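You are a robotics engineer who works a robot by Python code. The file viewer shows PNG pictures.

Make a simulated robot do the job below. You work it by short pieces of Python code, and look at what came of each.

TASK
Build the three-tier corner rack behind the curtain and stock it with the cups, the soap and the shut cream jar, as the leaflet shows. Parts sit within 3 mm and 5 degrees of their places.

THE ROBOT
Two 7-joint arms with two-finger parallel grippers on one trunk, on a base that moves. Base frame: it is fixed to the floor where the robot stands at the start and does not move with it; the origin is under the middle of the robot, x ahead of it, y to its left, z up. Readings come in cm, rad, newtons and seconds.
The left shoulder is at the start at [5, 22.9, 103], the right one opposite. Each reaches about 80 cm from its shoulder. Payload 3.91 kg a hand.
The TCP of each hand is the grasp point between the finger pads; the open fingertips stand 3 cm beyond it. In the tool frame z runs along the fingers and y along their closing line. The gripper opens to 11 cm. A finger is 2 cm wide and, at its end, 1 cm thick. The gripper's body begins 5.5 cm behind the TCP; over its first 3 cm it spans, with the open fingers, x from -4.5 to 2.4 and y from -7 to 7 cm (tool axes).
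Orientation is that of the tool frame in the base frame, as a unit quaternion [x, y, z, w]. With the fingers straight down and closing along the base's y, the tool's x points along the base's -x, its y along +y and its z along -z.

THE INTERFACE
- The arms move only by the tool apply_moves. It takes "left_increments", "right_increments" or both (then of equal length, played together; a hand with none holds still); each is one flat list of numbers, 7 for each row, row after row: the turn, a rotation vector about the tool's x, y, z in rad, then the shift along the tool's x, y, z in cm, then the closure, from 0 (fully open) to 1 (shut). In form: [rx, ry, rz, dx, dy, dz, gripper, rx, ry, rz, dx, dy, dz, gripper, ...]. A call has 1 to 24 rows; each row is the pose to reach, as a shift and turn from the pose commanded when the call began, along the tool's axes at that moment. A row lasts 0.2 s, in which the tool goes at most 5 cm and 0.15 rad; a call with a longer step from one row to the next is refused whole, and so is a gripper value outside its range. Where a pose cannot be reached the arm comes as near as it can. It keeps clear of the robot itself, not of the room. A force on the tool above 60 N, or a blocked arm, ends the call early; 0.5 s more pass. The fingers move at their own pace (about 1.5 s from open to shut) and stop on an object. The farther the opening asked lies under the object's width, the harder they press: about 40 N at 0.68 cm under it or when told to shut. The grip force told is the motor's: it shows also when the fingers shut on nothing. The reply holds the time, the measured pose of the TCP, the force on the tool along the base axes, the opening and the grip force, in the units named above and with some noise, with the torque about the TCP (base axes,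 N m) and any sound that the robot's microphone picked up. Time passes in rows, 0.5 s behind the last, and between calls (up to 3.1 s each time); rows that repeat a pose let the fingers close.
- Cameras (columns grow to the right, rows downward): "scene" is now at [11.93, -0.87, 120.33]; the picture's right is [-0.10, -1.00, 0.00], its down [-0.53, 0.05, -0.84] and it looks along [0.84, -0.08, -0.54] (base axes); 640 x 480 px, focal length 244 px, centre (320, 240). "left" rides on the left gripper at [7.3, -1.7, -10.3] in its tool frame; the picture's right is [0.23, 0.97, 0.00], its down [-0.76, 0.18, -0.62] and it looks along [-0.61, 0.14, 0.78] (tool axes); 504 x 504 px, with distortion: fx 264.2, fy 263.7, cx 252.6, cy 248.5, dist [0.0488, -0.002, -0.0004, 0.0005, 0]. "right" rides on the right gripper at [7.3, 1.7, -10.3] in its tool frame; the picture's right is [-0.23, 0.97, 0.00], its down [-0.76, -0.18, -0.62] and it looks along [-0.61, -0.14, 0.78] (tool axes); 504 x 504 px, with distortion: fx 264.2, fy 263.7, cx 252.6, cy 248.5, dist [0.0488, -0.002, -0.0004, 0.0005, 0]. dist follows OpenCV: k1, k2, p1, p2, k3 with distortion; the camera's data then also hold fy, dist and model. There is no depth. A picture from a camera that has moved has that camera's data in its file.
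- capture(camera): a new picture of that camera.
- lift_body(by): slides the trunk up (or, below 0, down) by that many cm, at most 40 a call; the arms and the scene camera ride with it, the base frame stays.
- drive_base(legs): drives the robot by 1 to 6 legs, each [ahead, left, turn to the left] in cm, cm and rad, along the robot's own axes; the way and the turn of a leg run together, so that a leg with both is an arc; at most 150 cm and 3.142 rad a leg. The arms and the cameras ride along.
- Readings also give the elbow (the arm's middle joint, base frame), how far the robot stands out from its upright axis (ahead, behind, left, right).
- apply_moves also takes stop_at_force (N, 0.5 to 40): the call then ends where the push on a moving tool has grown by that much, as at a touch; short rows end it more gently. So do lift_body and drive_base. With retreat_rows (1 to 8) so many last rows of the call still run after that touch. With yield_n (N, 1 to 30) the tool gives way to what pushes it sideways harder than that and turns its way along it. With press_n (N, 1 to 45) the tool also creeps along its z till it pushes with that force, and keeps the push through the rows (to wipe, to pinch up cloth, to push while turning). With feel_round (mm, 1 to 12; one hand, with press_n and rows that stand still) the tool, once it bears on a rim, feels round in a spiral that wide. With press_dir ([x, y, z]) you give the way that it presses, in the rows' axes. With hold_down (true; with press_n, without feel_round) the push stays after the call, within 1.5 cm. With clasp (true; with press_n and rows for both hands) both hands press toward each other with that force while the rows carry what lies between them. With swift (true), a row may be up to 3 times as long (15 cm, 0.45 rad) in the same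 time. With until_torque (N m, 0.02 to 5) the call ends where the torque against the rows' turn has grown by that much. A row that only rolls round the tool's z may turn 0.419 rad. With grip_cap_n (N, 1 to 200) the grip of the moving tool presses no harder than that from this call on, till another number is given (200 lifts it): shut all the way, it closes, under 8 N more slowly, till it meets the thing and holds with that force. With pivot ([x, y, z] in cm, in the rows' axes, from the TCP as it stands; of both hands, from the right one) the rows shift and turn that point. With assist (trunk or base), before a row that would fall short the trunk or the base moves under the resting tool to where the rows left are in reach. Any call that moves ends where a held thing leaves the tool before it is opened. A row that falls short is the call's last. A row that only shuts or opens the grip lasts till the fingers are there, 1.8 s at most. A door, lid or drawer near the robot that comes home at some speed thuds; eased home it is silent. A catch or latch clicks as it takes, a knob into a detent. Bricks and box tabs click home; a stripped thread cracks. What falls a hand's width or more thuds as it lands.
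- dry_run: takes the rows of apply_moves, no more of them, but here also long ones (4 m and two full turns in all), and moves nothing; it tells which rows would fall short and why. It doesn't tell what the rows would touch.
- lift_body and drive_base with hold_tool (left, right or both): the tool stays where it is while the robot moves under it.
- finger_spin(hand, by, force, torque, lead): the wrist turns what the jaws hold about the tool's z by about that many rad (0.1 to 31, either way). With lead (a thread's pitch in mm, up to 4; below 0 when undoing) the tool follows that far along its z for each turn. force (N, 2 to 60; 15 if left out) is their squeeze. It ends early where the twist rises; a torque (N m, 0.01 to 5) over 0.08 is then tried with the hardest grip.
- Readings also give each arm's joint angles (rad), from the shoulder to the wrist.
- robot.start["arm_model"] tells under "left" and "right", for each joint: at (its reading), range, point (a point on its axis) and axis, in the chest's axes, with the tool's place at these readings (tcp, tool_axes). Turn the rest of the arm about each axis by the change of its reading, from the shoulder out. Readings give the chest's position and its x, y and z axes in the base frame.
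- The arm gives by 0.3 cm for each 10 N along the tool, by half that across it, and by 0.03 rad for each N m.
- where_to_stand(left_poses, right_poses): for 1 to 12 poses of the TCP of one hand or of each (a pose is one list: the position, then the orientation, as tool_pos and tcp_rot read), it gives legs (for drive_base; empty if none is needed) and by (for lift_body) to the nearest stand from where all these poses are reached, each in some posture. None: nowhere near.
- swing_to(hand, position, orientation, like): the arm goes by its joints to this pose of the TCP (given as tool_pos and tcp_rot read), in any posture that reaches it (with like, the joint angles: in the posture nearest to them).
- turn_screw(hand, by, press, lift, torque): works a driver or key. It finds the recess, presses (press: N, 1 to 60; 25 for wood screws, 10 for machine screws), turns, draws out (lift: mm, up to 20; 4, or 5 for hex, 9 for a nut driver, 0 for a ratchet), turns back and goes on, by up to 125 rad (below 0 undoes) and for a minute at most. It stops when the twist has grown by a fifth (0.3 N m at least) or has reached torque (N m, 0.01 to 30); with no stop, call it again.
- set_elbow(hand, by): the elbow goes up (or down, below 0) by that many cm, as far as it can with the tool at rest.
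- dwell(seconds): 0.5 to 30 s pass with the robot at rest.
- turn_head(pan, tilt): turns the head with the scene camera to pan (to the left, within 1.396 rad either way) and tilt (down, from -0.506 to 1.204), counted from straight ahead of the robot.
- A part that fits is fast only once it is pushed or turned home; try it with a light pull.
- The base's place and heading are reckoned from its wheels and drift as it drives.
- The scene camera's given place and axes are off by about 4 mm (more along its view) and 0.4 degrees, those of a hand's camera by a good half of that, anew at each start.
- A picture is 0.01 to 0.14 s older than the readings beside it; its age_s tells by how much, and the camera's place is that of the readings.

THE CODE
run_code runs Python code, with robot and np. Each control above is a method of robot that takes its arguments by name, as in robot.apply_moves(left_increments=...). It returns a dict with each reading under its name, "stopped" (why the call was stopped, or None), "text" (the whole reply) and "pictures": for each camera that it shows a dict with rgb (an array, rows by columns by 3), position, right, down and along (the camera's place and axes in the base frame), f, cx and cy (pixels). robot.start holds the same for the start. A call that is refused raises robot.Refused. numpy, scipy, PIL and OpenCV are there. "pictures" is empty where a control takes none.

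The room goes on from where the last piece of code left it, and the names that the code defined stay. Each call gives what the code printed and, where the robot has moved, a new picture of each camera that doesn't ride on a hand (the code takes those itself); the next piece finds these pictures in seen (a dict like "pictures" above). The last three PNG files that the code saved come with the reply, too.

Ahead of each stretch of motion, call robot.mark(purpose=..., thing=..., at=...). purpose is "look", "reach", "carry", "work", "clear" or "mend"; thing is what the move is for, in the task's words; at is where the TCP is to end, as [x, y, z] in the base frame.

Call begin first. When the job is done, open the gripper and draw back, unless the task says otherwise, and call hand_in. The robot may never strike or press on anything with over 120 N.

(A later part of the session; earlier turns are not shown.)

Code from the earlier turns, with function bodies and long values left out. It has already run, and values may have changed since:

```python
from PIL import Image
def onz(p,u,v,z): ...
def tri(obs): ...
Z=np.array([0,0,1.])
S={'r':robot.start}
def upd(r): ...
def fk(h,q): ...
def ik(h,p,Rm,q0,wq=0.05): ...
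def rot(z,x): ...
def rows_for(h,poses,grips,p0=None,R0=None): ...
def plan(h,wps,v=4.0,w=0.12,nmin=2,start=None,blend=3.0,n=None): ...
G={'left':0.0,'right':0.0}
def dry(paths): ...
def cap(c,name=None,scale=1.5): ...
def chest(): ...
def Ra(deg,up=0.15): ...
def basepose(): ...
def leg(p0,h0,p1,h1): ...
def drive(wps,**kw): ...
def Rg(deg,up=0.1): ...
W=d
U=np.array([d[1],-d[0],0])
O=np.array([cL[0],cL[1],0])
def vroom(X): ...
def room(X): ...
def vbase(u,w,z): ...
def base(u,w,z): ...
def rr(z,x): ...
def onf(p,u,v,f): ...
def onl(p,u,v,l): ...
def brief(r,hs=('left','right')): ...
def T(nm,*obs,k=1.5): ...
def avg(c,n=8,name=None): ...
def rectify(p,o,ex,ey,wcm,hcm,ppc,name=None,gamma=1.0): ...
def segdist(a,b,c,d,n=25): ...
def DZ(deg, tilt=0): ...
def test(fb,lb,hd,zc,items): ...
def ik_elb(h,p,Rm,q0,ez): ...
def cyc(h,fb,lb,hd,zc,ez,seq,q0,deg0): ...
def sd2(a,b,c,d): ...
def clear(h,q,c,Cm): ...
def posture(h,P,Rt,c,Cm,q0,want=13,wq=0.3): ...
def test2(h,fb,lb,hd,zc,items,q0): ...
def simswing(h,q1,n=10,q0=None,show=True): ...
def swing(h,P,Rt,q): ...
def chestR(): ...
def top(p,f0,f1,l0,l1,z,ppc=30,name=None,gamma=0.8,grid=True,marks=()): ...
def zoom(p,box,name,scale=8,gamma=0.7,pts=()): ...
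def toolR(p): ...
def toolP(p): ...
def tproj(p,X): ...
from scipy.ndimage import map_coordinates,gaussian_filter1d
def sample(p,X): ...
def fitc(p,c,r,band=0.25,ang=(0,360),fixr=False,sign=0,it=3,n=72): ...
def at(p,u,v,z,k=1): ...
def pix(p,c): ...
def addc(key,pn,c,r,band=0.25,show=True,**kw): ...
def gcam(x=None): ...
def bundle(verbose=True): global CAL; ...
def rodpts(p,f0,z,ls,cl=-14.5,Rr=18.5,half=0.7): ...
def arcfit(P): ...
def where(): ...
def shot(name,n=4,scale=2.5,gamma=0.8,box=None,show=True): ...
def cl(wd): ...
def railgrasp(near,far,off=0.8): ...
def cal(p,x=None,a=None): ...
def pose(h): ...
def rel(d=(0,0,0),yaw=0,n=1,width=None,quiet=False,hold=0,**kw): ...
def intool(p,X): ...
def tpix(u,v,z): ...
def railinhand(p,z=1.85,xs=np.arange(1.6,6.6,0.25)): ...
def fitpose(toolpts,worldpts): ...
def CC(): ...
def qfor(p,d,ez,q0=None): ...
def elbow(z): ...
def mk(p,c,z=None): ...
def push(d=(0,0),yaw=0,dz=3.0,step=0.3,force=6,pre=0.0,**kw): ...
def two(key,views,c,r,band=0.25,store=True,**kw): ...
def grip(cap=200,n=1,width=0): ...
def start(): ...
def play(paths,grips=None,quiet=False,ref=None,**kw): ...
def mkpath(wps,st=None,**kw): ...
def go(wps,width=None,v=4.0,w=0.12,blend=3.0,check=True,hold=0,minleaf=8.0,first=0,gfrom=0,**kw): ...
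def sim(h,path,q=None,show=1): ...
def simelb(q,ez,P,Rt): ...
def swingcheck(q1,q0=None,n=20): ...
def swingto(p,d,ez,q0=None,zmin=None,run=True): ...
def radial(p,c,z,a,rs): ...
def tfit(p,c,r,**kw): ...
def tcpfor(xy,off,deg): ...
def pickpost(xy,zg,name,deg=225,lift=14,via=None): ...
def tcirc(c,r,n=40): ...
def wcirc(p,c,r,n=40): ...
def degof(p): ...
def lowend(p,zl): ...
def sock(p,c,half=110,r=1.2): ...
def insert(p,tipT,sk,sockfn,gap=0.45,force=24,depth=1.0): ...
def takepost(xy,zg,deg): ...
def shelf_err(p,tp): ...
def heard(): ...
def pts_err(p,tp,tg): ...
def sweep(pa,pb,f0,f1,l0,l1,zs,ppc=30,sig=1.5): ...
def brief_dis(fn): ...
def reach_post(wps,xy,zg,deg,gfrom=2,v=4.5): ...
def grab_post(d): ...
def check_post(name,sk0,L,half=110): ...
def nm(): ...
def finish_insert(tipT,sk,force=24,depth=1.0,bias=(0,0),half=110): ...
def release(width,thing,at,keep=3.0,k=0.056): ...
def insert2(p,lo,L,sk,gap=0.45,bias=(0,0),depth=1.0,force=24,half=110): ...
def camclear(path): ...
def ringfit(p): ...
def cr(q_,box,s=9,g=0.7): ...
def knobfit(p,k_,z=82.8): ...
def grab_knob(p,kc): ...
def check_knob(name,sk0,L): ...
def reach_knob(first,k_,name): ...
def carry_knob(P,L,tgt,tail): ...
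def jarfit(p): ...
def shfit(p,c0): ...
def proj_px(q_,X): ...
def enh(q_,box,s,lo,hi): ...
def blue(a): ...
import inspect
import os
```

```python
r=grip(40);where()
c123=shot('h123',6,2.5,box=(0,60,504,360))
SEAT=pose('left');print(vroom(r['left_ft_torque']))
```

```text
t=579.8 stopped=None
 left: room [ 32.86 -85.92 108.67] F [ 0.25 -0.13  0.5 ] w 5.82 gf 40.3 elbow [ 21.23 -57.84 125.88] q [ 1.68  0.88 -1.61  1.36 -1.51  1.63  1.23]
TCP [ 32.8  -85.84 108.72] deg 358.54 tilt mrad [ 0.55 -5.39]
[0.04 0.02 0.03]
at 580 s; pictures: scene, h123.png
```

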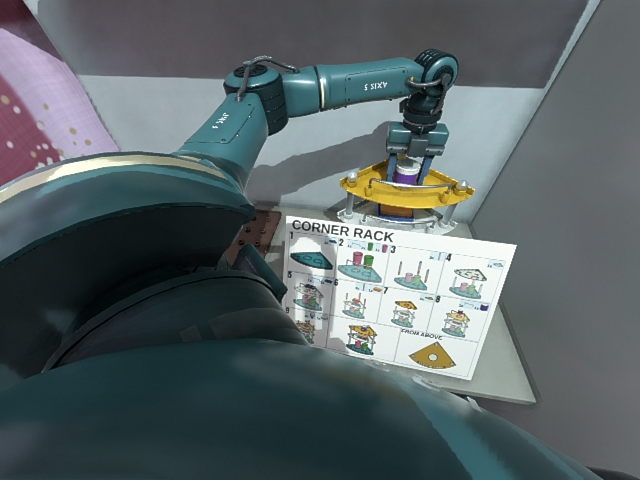

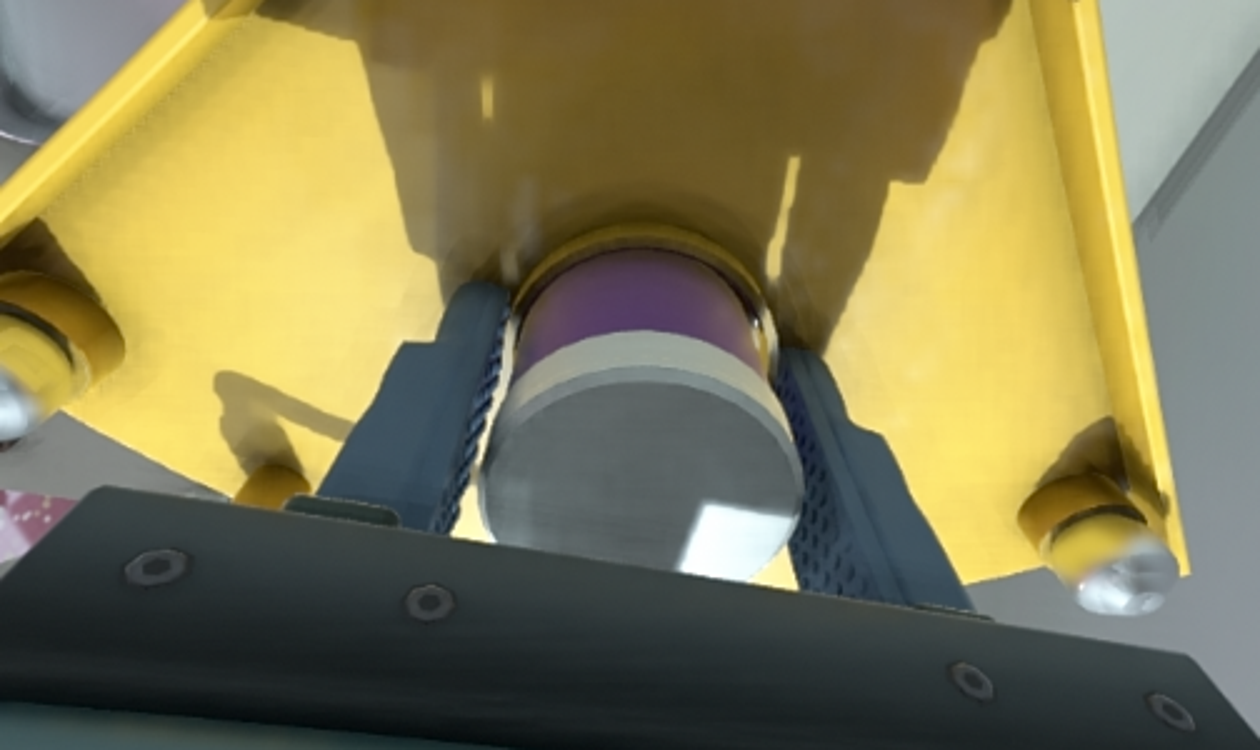

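```python
robot.mark(purpose='mend',thing='yellow shelf',at=list(base(32.8,-85.84,110.7)))
r=rel((0,0,2.0),0,n=6,stop_at_force=7);heard();print(vroom(r['left_ft_torque']))
c124=shot('h124',6,2.5,box=(0,60,504,360))
```

```text
t=581.4 stopped=None
 left: room [ 32.88 -85.91 110.78] F [-0.54  0.04 -3.  ] w 5.82 gf 39.7 elbow [ 21.25 -58.08 126.52] q [ 1.71  0.88 -1.59  1.35 -1.5   1.67  1.22]
TCP [ 32.84 -85.86 110.76] deg 358.53 tilt mrad [-0.55 -4.43]
HEARD: []
[ 0.01 -0.01  0.01]
at 581 s; pictures: scene, h124.png
```

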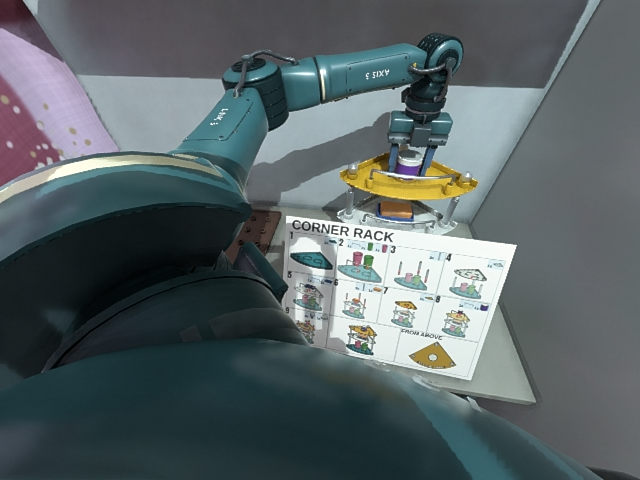

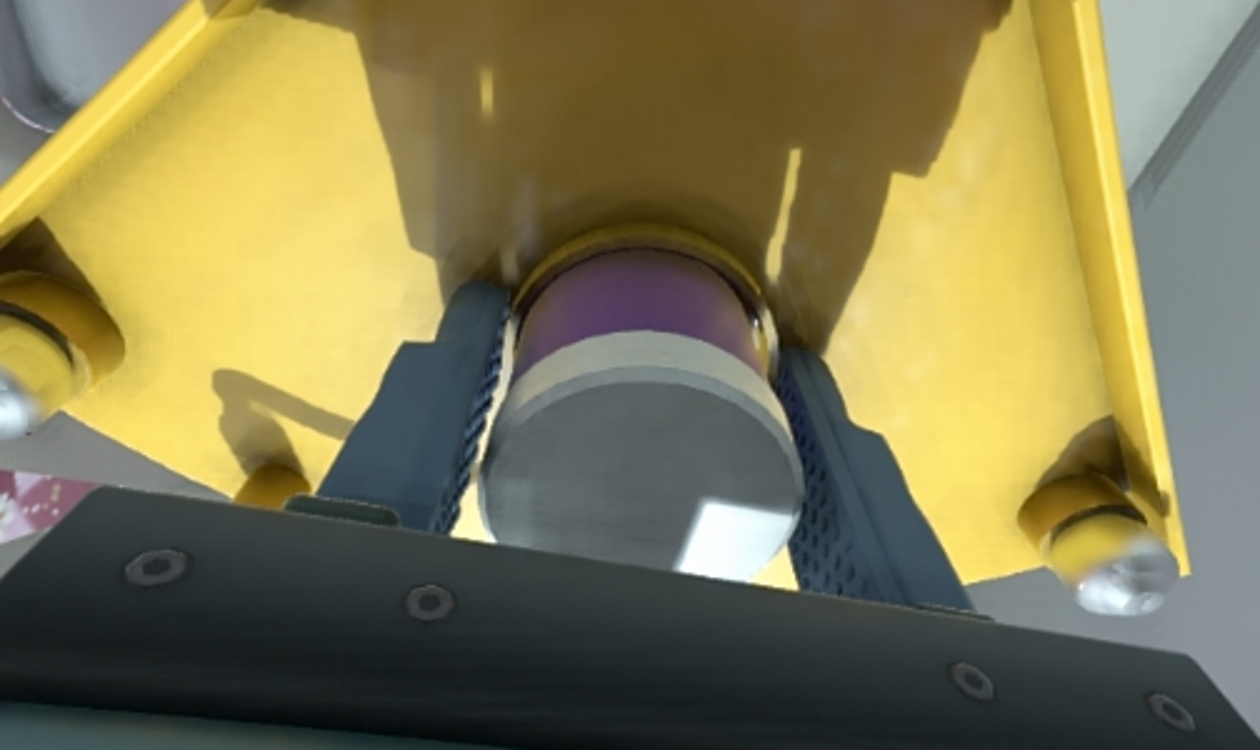

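```python
S['cmd']=None
wps=[((32.84,-85.0,113.8),358.55),((32.8,-56,113.8),358.55),((33,-42,111),358.55),((32.8,-25,100),358.55),((32.6,-24,87.2),358.55)]
path=mkpath(wps,v=3.3,w=0.12,blend=3.0)
q=sim('left',path,show=3);print(len(path),S['minleaf'],S['maxe'],camclear(path))
d=robot.dry_run(left_increments=rows_for('left',path[1::2],[G['left']]*len(path[1::2]),*pose('left')));print(d['text'])
```

```text
sim 0 [ 32.84 -85.43 112.29] elb [ 21.29 -57.97 126.99] q [ 1.74  0.88 -1.59  1.35 -1.49  1.71  1.21] e0.00 leaf 18.5 least 18.5
sim 3 [ 32.83 -77.03 113.8 ] elb [ 19.98 -50.55 126.7 ] q [ 1.79  1.12 -1.57  1.53 -1.48  1.77  1.16] e0.00 leaf 19.9 least 18.5
sim 6 [ 32.82 -67.48 113.8 ] elb [ 16.74 -43.22 125.3 ] q [ 1.82  1.39 -1.56  1.66 -1.5   1.82  1.03] e0.00 leaf 22.3 least 18.5
sim 9 [ 32.8  -57.94 113.78] elb [ 12.48 -37.77 123.63] q [ 1.85  1.62 -1.54  1.69 -1.54  1.88  0.83] e0.00 leaf 24.3 least 18.5
sim 12 [ 32.91 -48.55 112.31] elb [  8.16 -34.18 122.09] q [ 1.84  1.8  -1.52  1.64 -1.61  1.89  0.57] e0.00 leaf 26.8 least 18.5
sim 15 [ 32.97 -39.59 109.44] elb [  4.76 -32.2  121.16] q [ 1.82  1.93 -1.55  1.5  -1.68  1.82  0.3 ] e0.00 leaf 28.0 least 18.5
sim 18 [ 32.88 -31.58 104.26] elb [  2.94 -31.38 120.54] q [ 1.81  2.   -1.66  1.31 -1.7   1.67  0.05] e0.00 leaf 28.6 least 18.5
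sim 21 [ 32.77 -24.97  98.24] elb [  3.59 -31.77 119.72] q [ 1.87  1.98 -1.86  1.03 -1.66  1.49 -0.19] e0.00 leaf 28.2 least 18.5
sim 24 [ 32.62 -24.12  88.79] elb [  5.51 -33.27 117.01] q [ 2.13  1.94 -2.35  0.84 -1.55  1.26 -0.28] e0.00 leaf 26.6 least 18.5
sim 25 [ 32.6 -24.   87.2] elb [  6.   -33.75 116.26] q [ 2.22  1.93 -2.46  0.79 -1.53  1.23 -0.31] e0.00 leaf 26.2 least 18.5
26 18.498999134720776 0.00012645019445291396 28.066842848934545
every row is in reach
at 581 s; pictures: scene
```

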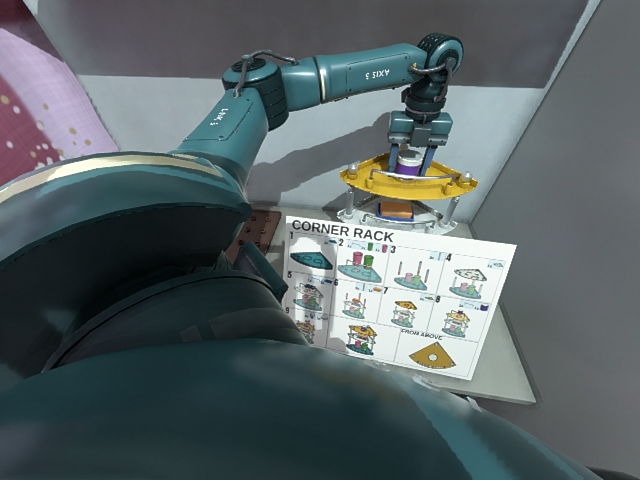

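```python
robot.mark(purpose='mend',thing='yellow shelf',at=list(base(32.6,-24,85.05)))
r=go(wps,v=3.3,hold=1);heard()
c125=shot('h125',4,2.0,box=(0,0,504,360))
```

```text
sim 25 [ 32.6 -24.   87.2] elb [  6.   -33.75 116.26] q [ 2.22  1.93 -2.46  0.79 -1.53  1.23 -0.31] e0.00 leaf 26.2 least 18.5
t=587.5 stopped=None
 left: room [ 32.17 -23.85  87.48] F [-0.26 -0.5  -3.4 ] w 5.82 gf 40.3 elbow [  5.86 -33.27 117.26] q [ 2.12  1.92 -2.44  0.82 -1.46  1.19 -0.3 ]
TCP [ 32.13 -23.82  87.37] deg 358.54 tilt mrad [-1.8   3.41]
HEARD: []
at 588 s; pictures: scene, h125.png
```

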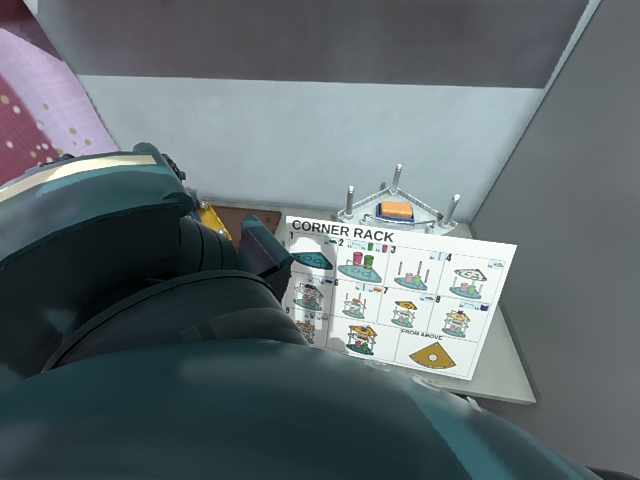

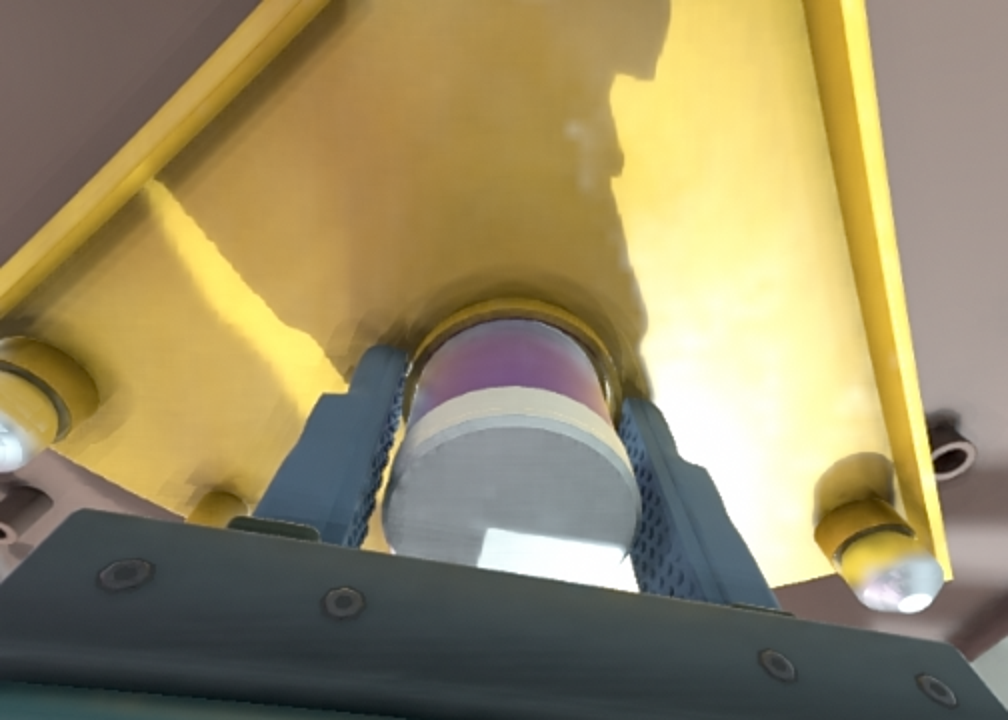

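```python
def px(p,u,v,z): return room(onz(p,(u,v),z)) if True else None
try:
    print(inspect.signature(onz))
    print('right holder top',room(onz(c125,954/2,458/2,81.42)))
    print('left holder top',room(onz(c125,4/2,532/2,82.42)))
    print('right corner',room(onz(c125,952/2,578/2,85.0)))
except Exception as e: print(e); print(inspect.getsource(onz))
```

```text
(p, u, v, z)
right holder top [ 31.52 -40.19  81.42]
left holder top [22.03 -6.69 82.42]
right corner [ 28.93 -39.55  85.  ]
at 588 s; pictures: none, as the robot has not moved
```

```python
r=push((0.4,0.2),0,dz=2.8,step=0.25,force=4,pre=1.4);heard()
```

```text
t=590.0 stopped=stopped in row 7 (left hand): the force on the tool changed by as much as was asked; the commanded pose now lies on the row's line, as far along as the tool got
 left: room [ 32.5  -23.69  85.  ] F [-0.91  0.55 -2.2 ] w 5.82 gf 39.2 elbow [  6.59 -34.75 114.09] q [ 2.45  1.97 -2.57  0.69 -1.65  1.24 -0.36]
TCP [ 32.57 -23.68  84.95] deg 358.40 tilt mrad [-2.91 -5.27]
torque [ 0.08 -0.1   0.04]
HEARD: []
at 590 s; pictures: scene
```

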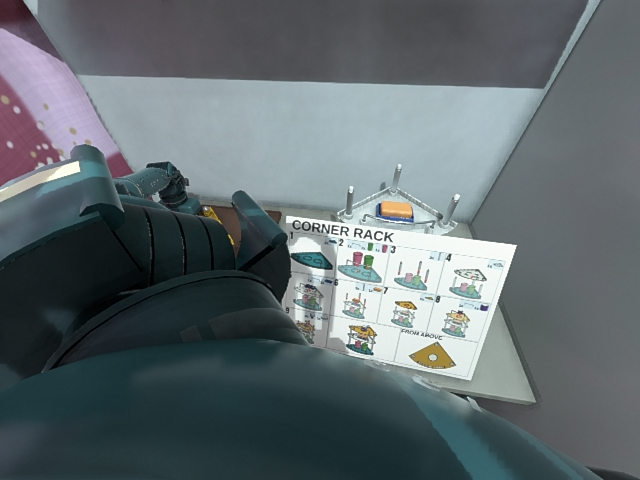

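```python
c126=shot('h126',4,2.0,box=(0,0,504,360),show=False)
TRAYP=pose('left')
S['cmd']=None
wps=[((32.57,-23.9,94.5),358.5),((33,-45,108),358.7),((33,-64,111.5),358.9),((32.8,-84.5,111.5),358.9),((32.76,-85.78,107),358.9),((32.76,-85.78,103.3),358.9)]
path=mkpath(wps,v=4.0,w=0.12,blend=3.0)
q=sim('left',path,show=2);print(len(path),S['minleaf'],S['maxe'],camclear(path))
d=robot.dry_run(left_increments=rows_for('left',path[1::2],[G['left']]*len(path[1::2]),*pose('left')));print(d['text'])
for P_,R_ in path[-12:]: print(room(P_))
```

```text
sim 0 [ 32.57 -23.73  86.93] elb [  5.86 -34.1  114.8 ] q [ 2.34  1.97 -2.44  0.76 -1.66  1.28 -0.33] e0.00 leaf 25.8 least 25.8
sim 2 [ 32.59 -24.65  94.39] elb [  3.73 -32.36 116.86] q [ 2.1   2.01 -2.04  0.98 -1.76  1.47 -0.22] e0.00 leaf 27.5 least 25.8
sim 4 [ 32.71 -30.8   98.92] elb [  2.67 -31.78 117.24] q [ 2.05  2.04 -1.9   1.27 -1.8   1.61  0.01] e0.00 leaf 28.0 least 25.8
sim 6 [ 32.85 -37.44 103.17] elb [  3.59 -32.08 117.79] q [ 2.05  2.   -1.83  1.47 -1.78  1.73  0.22] e0.00 leaf 27.8 least 25.8
sim 8 [ 32.98 -44.13 107.31] elb [  5.99 -33.14 118.91] q [ 2.07  1.91 -1.79  1.6  -1.73  1.83  0.43] e0.00 leaf 26.1 least 25.8
sim 10 [ 33.   -51.69 109.23] elb [  9.14 -35.   120.75] q [ 2.08  1.78 -1.82  1.69 -1.65  1.83  0.66] e0.00 leaf 23.9 least 23.9
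sim 12 [ 33.   -59.44 110.66] elb [ 12.81 -38.09 123.35] q [ 2.07  1.6  -1.86  1.71 -1.56  1.78  0.86] e0.00 leaf 22.5 least 22.5
sim 14 [ 32.97 -67.25 111.5 ] elb [ 16.3  -42.63 126.07] q [ 2.03  1.4  -1.87  1.68 -1.48  1.71  1.02] e0.00 leaf 22.1 least 22.1
sim 16 [ 32.89 -75.14 111.5 ] elb [ 19.08 -48.54 128.16] q [ 1.97  1.18 -1.87  1.58 -1.42  1.64  1.14] e0.00 leaf 21.6 least 21.6
sim 18 [ 32.81 -82.96 111.42] elb [ 20.66 -55.49 129.4 ] q [ 1.91  0.95 -1.85  1.42 -1.38  1.59  1.2 ] e0.00 leaf 20.7 least 20.7
sim 20 [ 32.76 -85.78 105.27] elb [ 21.24 -58.19 127.37] q [ 1.78  0.87 -1.88  1.37 -1.41  1.46  1.22] e0.00 leaf 18.8 least 18.8
sim 21 [ 32.76 -85.78 103.3 ] elb [ 21.33 -58.32 126.64] q [ 1.75  0.87 -1.89  1.37 -1.42  1.42  1.22] e0.00 leaf 18.2 least 18.2
22 18.191113260278385 0.00012783515798162387 25.458158588230795
every row is in reach
[ 33.   -51.69 109.23]
[ 33.   -55.56 109.95]
[ 33.   -59.44 110.66]
[ 33.   -63.33 111.29]
[ 32.97 -67.25 111.5 ]
[ 32.93 -71.19 111.5 ]
[ 32.89 -75.14 111.5 ]
[ 32.85 -79.08 111.5 ]
[ 32.81 -82.96 111.42]
[ 32.78 -85.17 109.13]
[ 32.76 -85.78 105.27]
[ 32.76 -85.78 103.3 ]
at 590 s; pictures: scene
```

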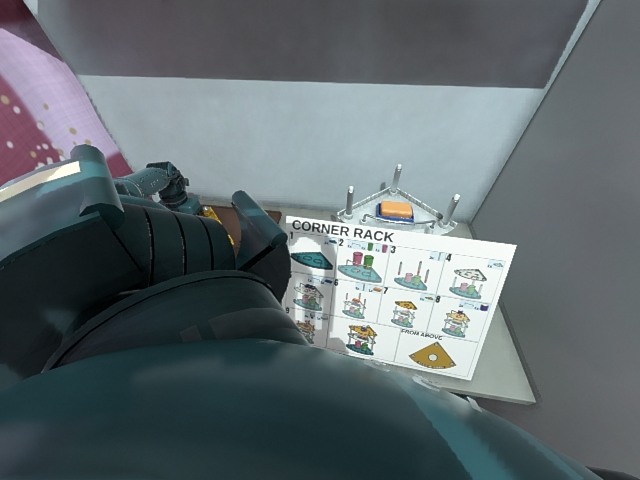

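```python
release(8.3,'yellow shelf',(32.57,-23.9,94.5));heard()
robot.mark(purpose='mend',thing='soap dish',at=list(base(32.76,-85.78,100.8)))
r=go(wps,v=4.0,hold=1);heard()
c127=shot('h127',6,2.5,box=(0,60,504,360))
top(c127,26,39,-93,-78,97.8,60,name='t127.png');
```

```text
t=590.7 stopped=None
 left: room [ 32.5  -23.64  85.03] F [-0.02  1.04  0.2 ] w 8.34 gf 0.2 elbow [  6.59 -34.75 114.09] q [ 2.44  1.97 -2.57  0.7  -1.65  1.24 -0.34]
HEARD: []
sim 21 [ 32.76 -85.78 103.3 ] elb [ 21.31 -58.33 126.63] q [ 1.75  0.87 -1.89  1.37 -1.42  1.42  1.22] e0.00 leaf 18.2 least 18.2
t=595.5 stopped=None
 left: room [ 32.43 -85.86 103.37] F [-0.04 -0.54 -0.6 ] w 8.34 gf 0.0 elbow [ 21.44 -58.3  126.54] q [ 1.74  0.87 -1.87  1.38 -1.44  1.42  1.24]
TCP [ 32.51 -85.93 103.28] deg 359.04 tilt mrad [ 3.87 -3.56]
HEARD: []
at 596 s; pictures: scene, h127.png, t127.png
```

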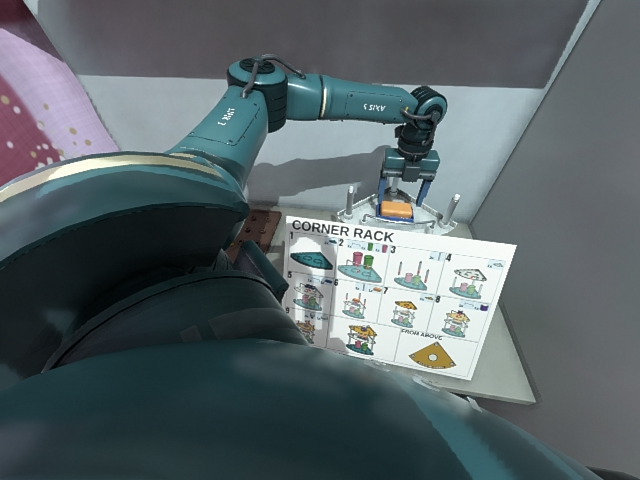

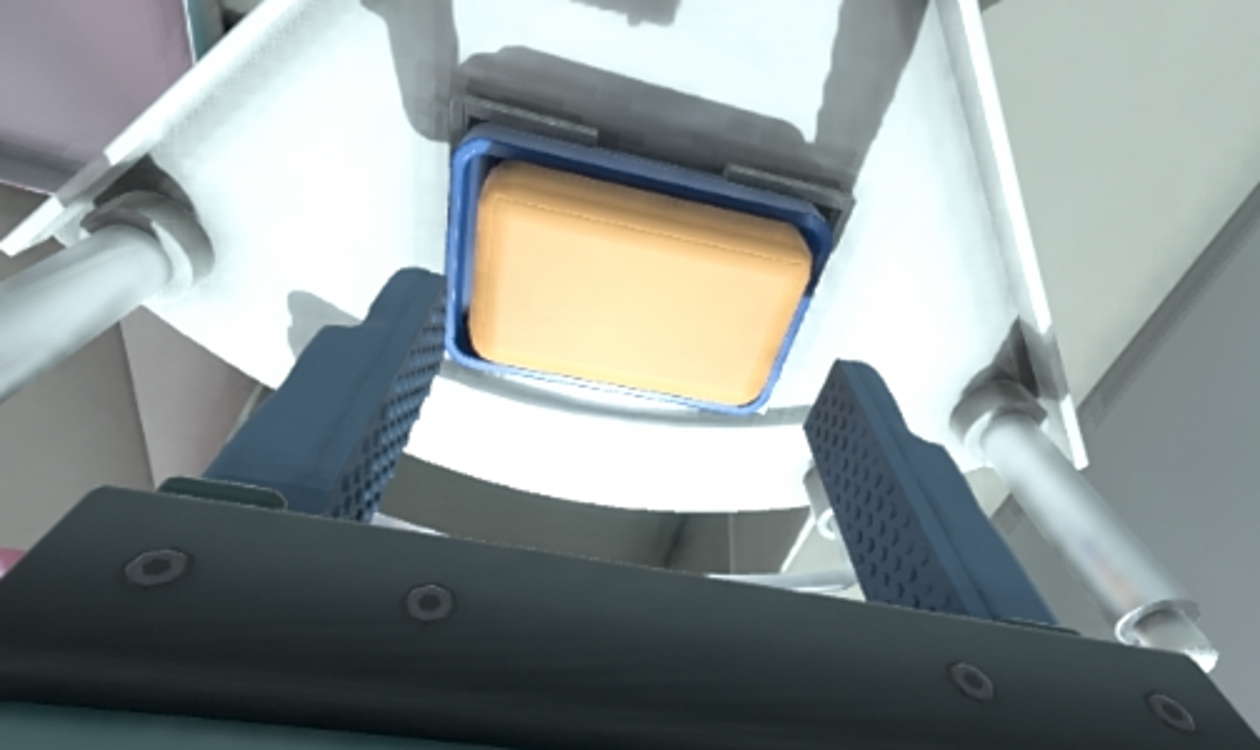

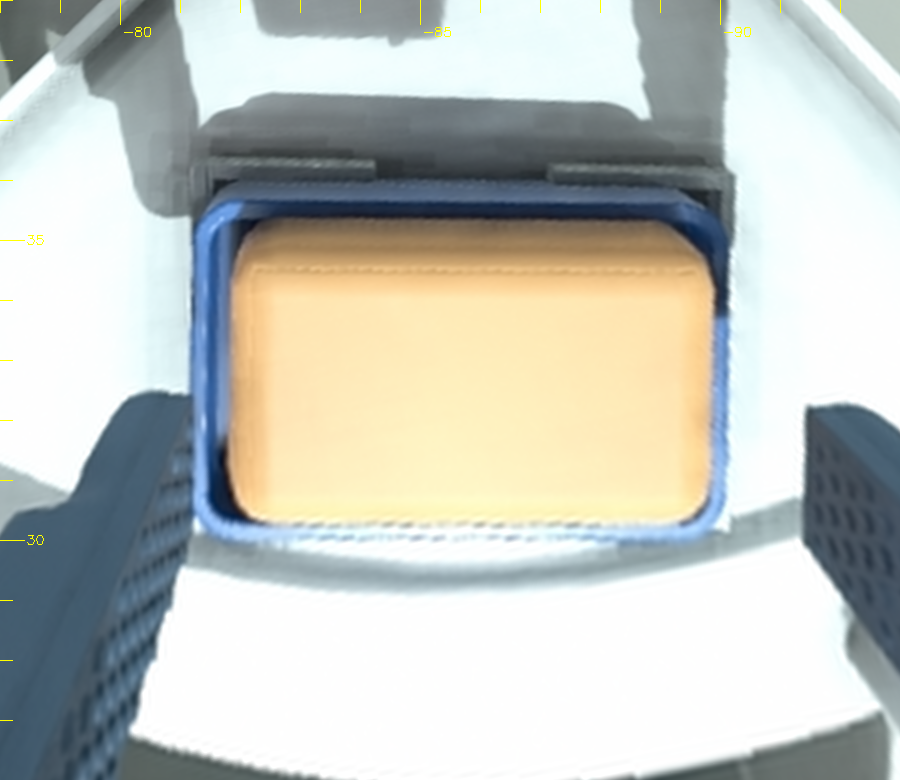

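```python
r=push((0.27,0.17),-0.2,dz=3.3,step=0.2,force=4,pre=1.1);heard()
c128=shot('h128',6,4,box=(140,90,380,250))
```

```text
t=598.5 stopped=stopped in row 11 (left hand): the force on the tool changed by as much as was asked; the commanded pose now lies on the row's line, as far along as the tool got
 left: room [ 33.02 -85.65 100.75] F [-0.26 -0.5   0.5 ] w 8.34 gf 0.0 elbow [ 21.36 -58.64 125.72] q [ 1.71  0.86 -1.91  1.36 -1.44  1.35  1.21]
TCP [ 33.07 -85.65 100.74] deg 358.53 tilt mrad [ 4.07 -2.58]
torque [ 0.02 -0.    0.  ]
HEARD: []
at 599 s; pictures: scene, h128.png
```

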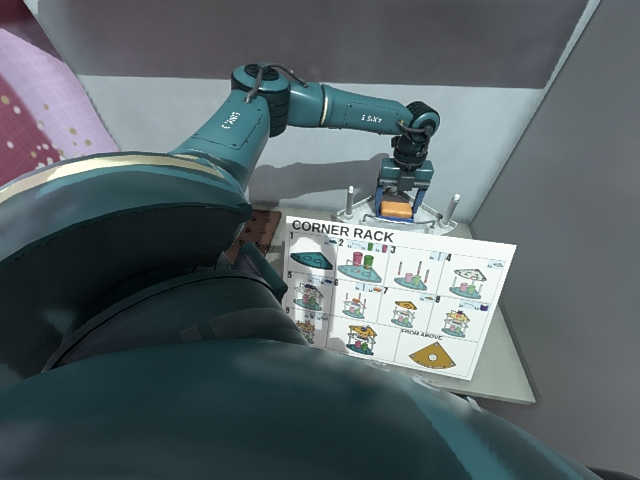

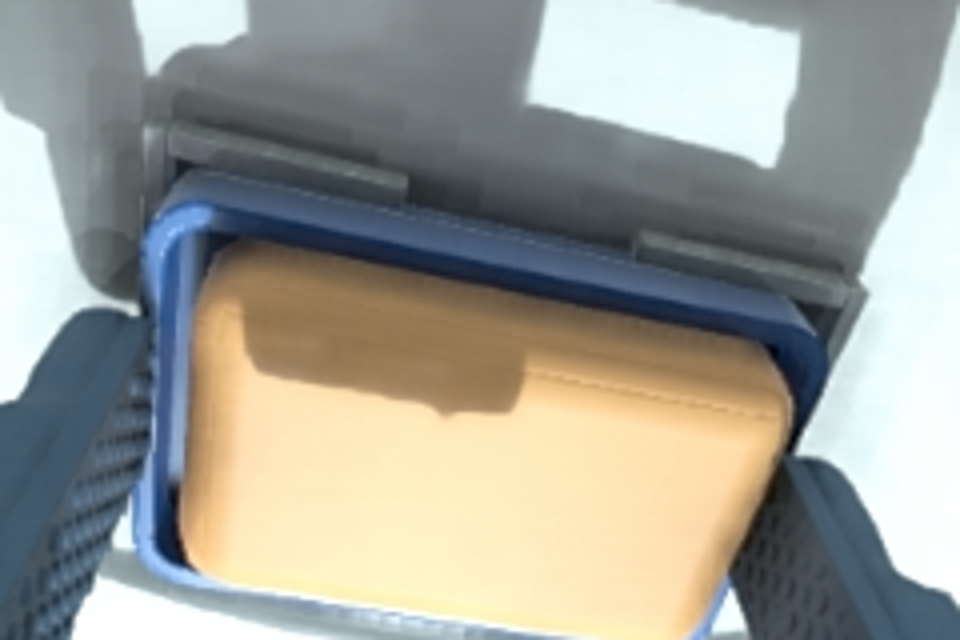

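```python
robot.mark(purpose='mend',thing='soap dish',at=list(base(32.8,-85.75,100.5)))
r=push((-0.25,-0.1),0,dz=2.0,step=0.15,force=28);heard()
c129=shot('h129',6,4,box=(140,90,380,250))
```

```text
t=601.9 stopped=stopped in row 14 (left hand): the force on the tool changed by as much as was asked; the commanded pose now lies on the row's line, as far along as the tool got
 left: room [ 32.93 -85.95 100.55] F [-0.04 -0.54  2.2 ] w 8.34 gf 0.2 elbow [ 21.44 -58.93 125.67] q [ 1.7   0.85 -1.91  1.36 -1.44  1.36  1.22]
TCP [ 32.94 -85.94 100.51] deg 358.42 tilt mrad [9.21 5.74]
torque [-0.13  0.05 -0.02]
HEARD: []
at 602 s; pictures: scene, h129.png
```

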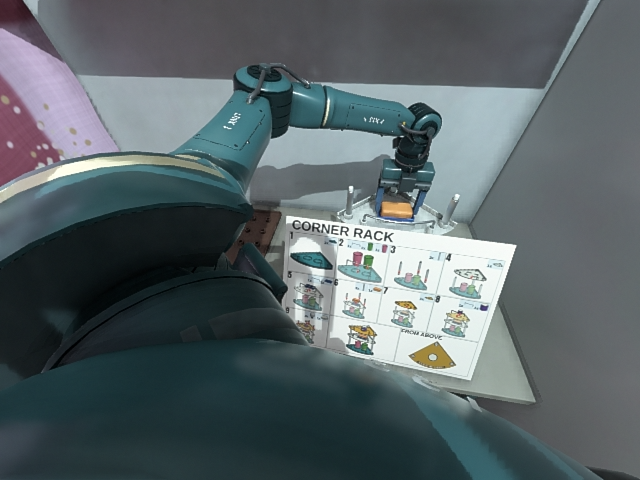

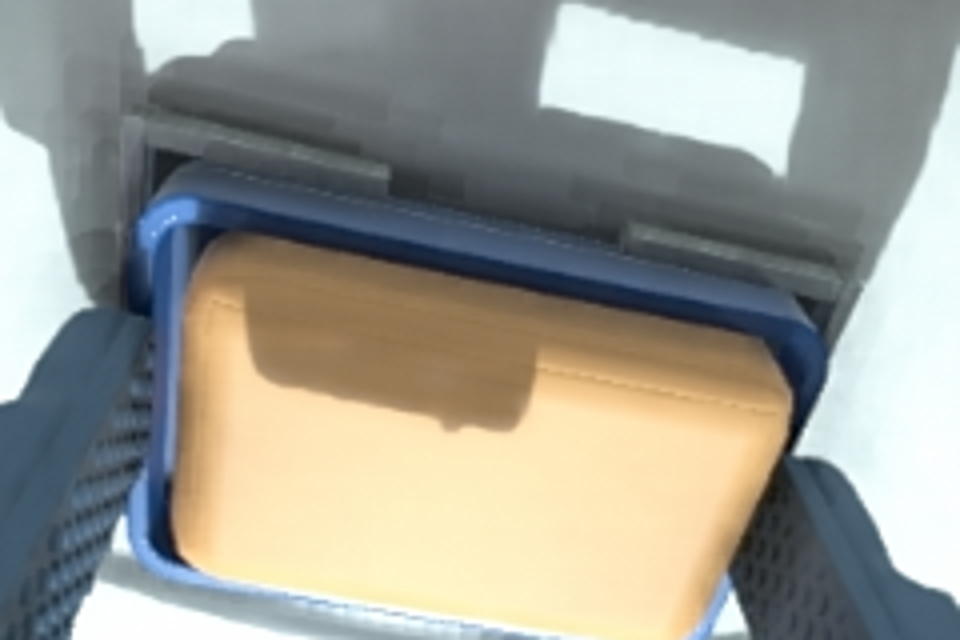

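```python
rows=[]
for z_ in (96.5,97.6):
    rows.append(np.hstack([top(p_,28.5,37.5,-91.5,-80,z_,62,gamma=0.7) for p_ in (c128,c129)]))
Image.fromarray(np.vstack(rows)).save('t129.png')
r=upd(robot.apply_moves(left_increments=[0,0,0,0,0,0,G['left']]*1)) if False else None
print(S['r']['text'])
```

```text
time_s: 601.9
left_tool_pos: [131.58, -14.06, 100.55]
left_tcp_rot: [0.815, 0.579, 0.002, -0.004]
left_force: [0.5, -0.2, 2.2]
left_ft_torque: [-0.09, -0.11, -0.02]
left_gripper_width: 8.34
left_grasp_force: 0.2
left_joint angles: [1.698, 0.853, -1.906, 1.356, -1.443, 1.356, 1.218]
left_elbow: [102.35, -16.82, 125.67]
right_tool_pos: [120.58, -100.77, 46.15]
right_tcp_rot: [0.865, 0.501, 0.007, 0.015]
right_force: [0.9, -0.4, -0.2]
right_ft_torque: [-0.01, -0.03, 0.01]
right_gripper_width: 10.99
right_grasp_force: 0.1
right_joint angles: [-0.206, 0.414, -0.792, 0.483, -2.072, 0.117, -0.759]
right_elbow: [116.36, -98.9, 95.1]
left joints allow a turn about the tool's z of: [4.189, -1.745]
trunk travel left (down, up): [-45.6, 4.7]
robot x, y, heading: [100.12, -68.91, 0.495]
stands out: [60.2, 29.5, 51.7, 44.2]
chest position: [100.11, -69.14, 123.43]
chest axes: [[0.8809, 0.4734, 0.0001], [-0.4734, 0.8809, 0.0002], [0.0, -0.0002, 1.0]]
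head pan, tilt: [0.901, 0.801]
stops so far: 1
stopped in row 14 (left hand): the force on the tool changed by as much as was asked; the commanded pose now lies on the row's line, as far along as the tool got
at 602 s; pictures: t129.png
```

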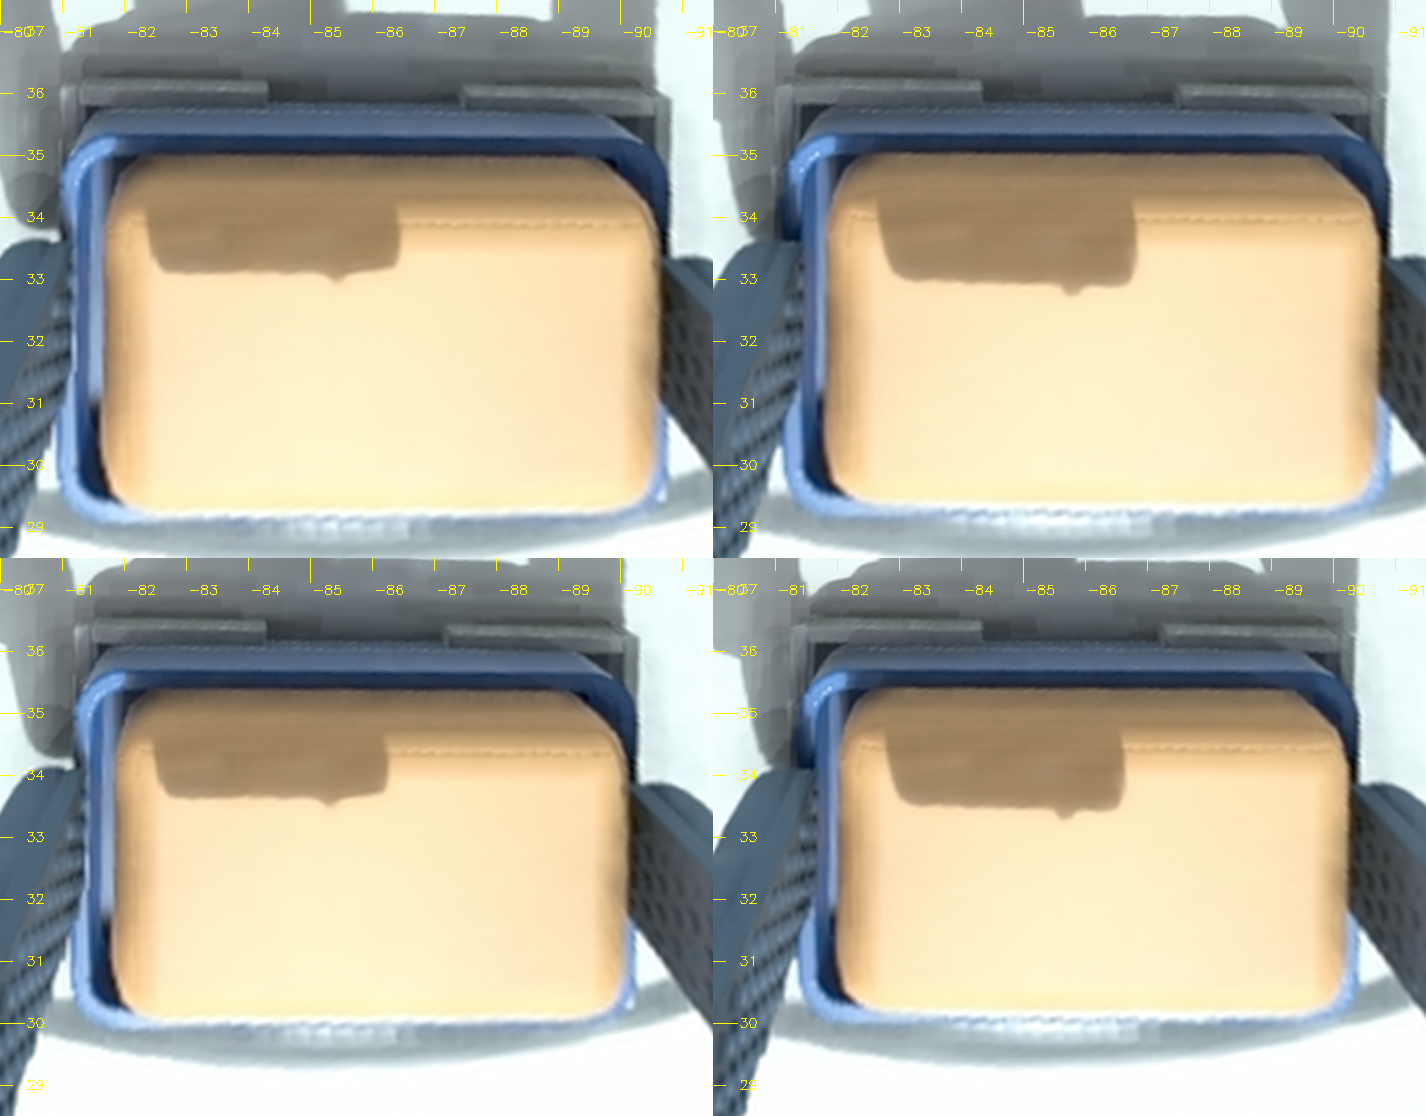

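```python
print(sorted(os.listdir('pics'))[-12:],len(os.listdir('pics')))
def prof_(p,z,f=None,l=None,rng=None,avgr=None,step=0.01):
    s=np.arange(rng[0],rng[1],step);t=np.linspace(avgr[0],avgr[1],25)
    SS,TT=np.meshgrid(s,t)
    if f: F_,L_=SS,TT
    else: F_,L_=TT,SS
    X=O+F_[...,None]*U+L_[...,None]*W+z*Z
    return s,sample(p,X).mean(0)
def edges(p,z,alongf,rng,avgr,thr=60):
    s,v=prof_(p,z,f=alongf,rng=rng,avgr=avgr)
    g=np.linalg.norm(gaussian_filter1d(v,3,axis=0,order=1,mode='nearest'),axis=1)*100
    out=[]
    for i in range(2,len(s)-2):
        if g[i]>g[i-1] and g[i]>=g[i+1] and g[i]>thr:
            out.append((round(s[i]+0.01*0.5*(g[i-1]-g[i+1])/(g[i-1]-2*g[i]+g[i+1]),3),int(g[i])))
    return out
for nme_,z_,af,rng,av in [('dish left front',97.6,False,(-82,-80.6),(30.7,31.1)),('dish left back',97.6,False,(-82,-80.6),(34.5,34.8)),('dish right back',97.6,False,(-90.9,-89.6),(34.3,34.8)),('dish right front',97.6,False,(-90.9,-89.6),(30.8,31.2)),
   ('dish back',97.6,True,(35,36.6),(-86.6,-84.8)),('dish front L',97.6,True,(29.5,30.6),(-83.2,-82.4)),('dish front R',97.6,True,(29.5,30.6),(-89.2,-88.4)),
   ('rib L back',96.5,True,(35.5,36.6),(-84,-82.5)),('rib R back',96.5,True,(35.5,36.6),(-89.5,-88)),('rib gap',96.5,False,(-88,-83.8),(35.88,36.0)),('rib R end',96.5,False,(-91.3,-90),(35.4,35.7)),('rib L end',96.5,False,(-81.7,-80.5),(35.6,35.85)),('soap seam',98.6,True,(34,35.5),(-89,-87))]:
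    print(nme_)
    for p_ in (c127,c128,c129): print('   ',edges(p_,z_,af,rng,av))
for p_ in (c127,c128,c129): print(room(p_['position']))
```

```text
['993_left.json', '993_left.png', '994_left.json', '994_left.png', '995_left.json', '995_left.png', '996_left.json', '996_left.png', '997_scene.json', '997_scene.png', '999_left.json', '999_left.png'] 2100
dish left front
    [(np.float64(-81.814), 1868), (np.float64(-81.664), 233), (np.float64(-81.416), 2122), (np.float64(-81.187), 1640), (np.float64(-80.892), 80), (np.float64(-80.789), 128)]
    [(np.float64(-81.817), 1836), (np.float64(-81.693), 205), (np.float64(-81.433), 2118), (np.float64(-81.218), 719), (np.float64(-81.125), 1995), (np.float64(-80.931), 1824), (np.float64(-80.721), 159), (np.float64(-80.641), 68)]
    [(np.float64(-81.977), 637), (np.float64(-81.655), 1805), (np.float64(-81.457), 578), (np.float64(-81.36), 1672), (np.float64(-81.223), 1944), (np.float64(-80.884), 228), (np.float64(-80.726), 85), (np.float64(-80.644), 220)]
dish left back
    [(np.float64(-81.921), 950), (np.float64(-81.778), 737), (np.float64(-81.605), 644), (np.float64(-81.44), 1097), (np.float64(-81.259), 732), (np.float64(-81.154), 2122), (np.float64(-80.864), 196)]
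    [(np.float64(-81.95), 538), (np.float64(-81.828), 760), (np.float64(-81.66), 890), (np.float64(-81.446), 1020), (np.float64(-81.291), 794), (np.float64(-80.815), 301)]
    [(np.float64(-81.974), 225), (np.float64(-81.869), 779), (np.float64(-81.717), 79), (np.float64(-81.643), 321), (np.float64(-81.56), 640), (np.float64(-81.25), 583), (np.float64(-81.016), 130), (np.float64(-80.874), 271), (np.float64(-80.675), 1734)]
dish right back
    [(np.float64(-90.768), 117), (np.float64(-90.51), 101), (np.float64(-90.353), 74), (np.float64(-90.227), 2860), (np.float64(-90.089), 85), (np.float64(-89.989), 280), (np.float64(-89.865), 1050)]
    [(np.float64(-90.778), 168), (np.float64(-90.421), 93), (np.float64(-90.29), 3007), (np.float64(-90.019), 744), (np.float64(-89.964), 718)]
    [(np.float64(-90.792), 95), (np.float64(-90.548), 90), (np.float64(-90.42), 3140), (np.float64(-90.126), 1246)]
dish right front
    [(np.float64(-90.349), 64), (np.float64(-90.183), 1166), (np.float64(-89.902), 783), (np.float64(-89.644), 79)]
    [(np.float64(-90.702), 1383), (np.float64(-90.569), 1133), (np.float64(-90.254), 1626), (np.float64(-90.063), 680), (np.float64(-89.737), 236)]
    [(np.float64(-90.826), 1405), (np.float64(-90.593), 60), (np.float64(-90.414), 1435), (np.float64(-90.187), 704), (np.float64(-89.927), 218), (np.float64(-89.729), 231)]
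dish back
    [(np.float64(35.05), 232), (np.float64(35.296), 963), (np.float64(35.409), 206), (np.float64(35.594), 1057), (np.float64(35.726), 166), (np.float64(35.954), 604), (np.float64(36.092), 164), (np.float64(36.264), 172), (np.float64(36.396), 129)]
    [(np.float64(35.05), 216), (np.float64(35.377), 799), (np.float64(35.479), 181), (np.float64(35.68), 941), (np.float64(35.907), 148), (np.float64(36.067), 328), (np.float64(36.158), 442), (np.float64(36.28), 147), (np.float64(36.514), 144)]
    [(np.float64(35.07), 218), (np.float64(35.396), 1031), (np.float64(35.504), 210), (np.float64(35.694), 930), (np.float64(35.91), 152), (np.float64(35.989), 63), (np.float64(36.068), 334), (np.float64(36.156), 360), (np.float64(36.258), 139), (np.float64(36.466), 150)]
dish front L
    [(np.float64(29.703), 795), (np.float64(29.882), 370), (np.float64(29.978), 218), (np.float64(30.082), 704), (np.float64(30.187), 881)]
    [(np.float64(29.531), 307), (np.float64(29.68), 231), (np.float64(29.961), 1234), (np.float64(30.106), 514)]
    [(np.float64(29.53), 486), (np.float64(29.777), 212), (np.float64(30.019), 949), (np.float64(30.188), 606)]
dish front R
    [(np.float64(29.524), 140), (np.float64(29.645), 97), (np.float64(29.768), 230), (np.float64(29.914), 1007), (np.float64(30.149), 605), (np.float64(30.437), 67)]
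    [(np.float64(29.604), 872), (np.float64(29.874), 282), (np.float64(30.031), 1467), (np.float64(30.151), 462)]
    [(np.float64(29.628), 877), (np.float64(30.076), 1472), (np.float64(30.207), 538)]
rib L back
    [(np.float64(35.533), 162), (np.float64(35.67), 500), (np.float64(35.791), 151), (np.float64(35.946), 729), (np.float64(36.091), 804), (np.float64(36.277), 344), (np.float64(36.484), 210)]
    [(np.float64(35.577), 150), (np.float64(35.67), 85), (np.float64(35.756), 456), (np.float64(35.87), 116), (np.float64(36.032), 644), (np.float64(36.213), 597), (np.float64(36.373), 306), (np.float64(36.558), 161)]
    [(np.float64(35.553), 216), (np.float64(35.672), 78), (np.float64(35.749), 266), (np.float64(35.851), 137), (np.float64(36.038), 486), (np.float64(36.228), 586), (np.float64(36.383), 327), (np.float64(36.558), 155)]
rib R back
    [(np.float64(35.586), 584), (np.float64(35.711), 191), (np.float64(35.841), 693), (np.float64(35.981), 805), (np.float64(36.158), 271), (np.float64(36.447), 249)]
    [(np.float64(35.672), 384), (np.float64(35.788), 149), (np.float64(35.924), 642), (np.float64(36.104), 661), (np.float64(36.266), 273), (np.float64(36.496), 212)]
    [(np.float64(35.565), 190), (np.float64(35.697), 359), (np.float64(35.808), 138), (np.float64(35.946), 627), (np.float64(36.123), 661), (np.float64(36.283), 270), (np.float64(36.528), 219)]
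rib gap
    [(np.float64(-87.926), 146), (np.float64(-87.814), 128), (np.float64(-87.717), 113), (np.float64(-87.473), 325), (np.float64(-87.374), 376), (np.float64(-85.339), 94), (np.float64(-84.75), 111), (np.float64(-84.258), 740), (np.float64(-84.098), 92), (np.float64(-83.977), 63), (np.float64(-83.874), 85)]
    [(np.float64(-87.977), 74), (np.float64(-87.581), 189), (np.float64(-87.391), 412), (np.float64(-84.818), 65), (np.float64(-84.319), 392)]
    [(np.float64(-87.803), 107), (np.float64(-87.565), 212), (np.float64(-87.426), 443), (np.float64(-86.911), 69), (np.float64(-84.841), 98), (np.float64(-84.339), 519)]
rib R end
    [(np.float64(-91.232), 88), (np.float64(-90.888), 107), (np.float64(-90.76), 2370), (np.float64(-90.63), 83), (np.float64(-90.523), 407), (np.float64(-90.23), 253), (np.float64(-90.09), 100)]
    [(np.float64(-91.198), 136), (np.float64(-91.055), 105), (np.float64(-90.823), 2285), (np.float64(-90.696), 86), (np.float64(-90.578), 702), (np.float64(-90.3), 215), (np.float64(-90.071), 250)]
    [(np.float64(-91.267), 74), (np.float64(-91.117), 62), (np.float64(-90.981), 96), (np.float64(-90.85), 2400), (np.float64(-90.605), 663), (np.float64(-90.345), 174), (np.float64(-90.157), 253), (np.float64(-90.053), 187)]
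rib L end
    [(np.float64(-81.579), 137), (np.float64(-81.333), 569), (np.float64(-81.253), 286), (np.float64(-81.18), 489), (np.float64(-80.989), 408), (np.float64(-80.91), 272), (np.float64(-80.838), 132), (np.float64(-80.62), 212)]
    [(np.float64(-81.635), 107), (np.float64(-81.502), 263), (np.float64(-81.372), 593), (np.float64(-81.219), 489), (np.float64(-81.048), 326), (np.float64(-80.968), 437), (np.float64(-80.612), 234)]
    [(np.float64(-81.671), 154), (np.float64(-81.41), 551), (np.float64(-81.26), 593), (np.float64(-81.062), 205), (np.float64(-80.98), 365), (np.float64(-80.661), 299), (np.float64(-80.522), 97)]
soap seam
    [(np.float64(34.377), 202), (np.float64(34.656), 386), (np.float64(34.742), 96), (np.float64(34.833), 469), (np.float64(34.977), 396), (np.float64(35.131), 63), (np.float64(35.306), 279)]
    [(np.float64(34.451), 208), (np.float64(34.564), 234), (np.float64(34.71), 396), (np.float64(34.795), 173), (np.float64(34.884), 490), (np.float64(35.04), 343), (np.float64(35.415), 265)]
    [(np.float64(34.516), 232), (np.float64(34.76), 413), (np.float64(34.844), 171), (np.float64(34.931), 495), (np.float64(35.094), 349), (np.float64(35.435), 222)]
[ 39.52 -84.13 113.5 ]
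[ 40.09 -83.93 110.96]
[ 39.91 -84.32 110.79]
at 602 s; pictures: none, as the robot has not moved
```

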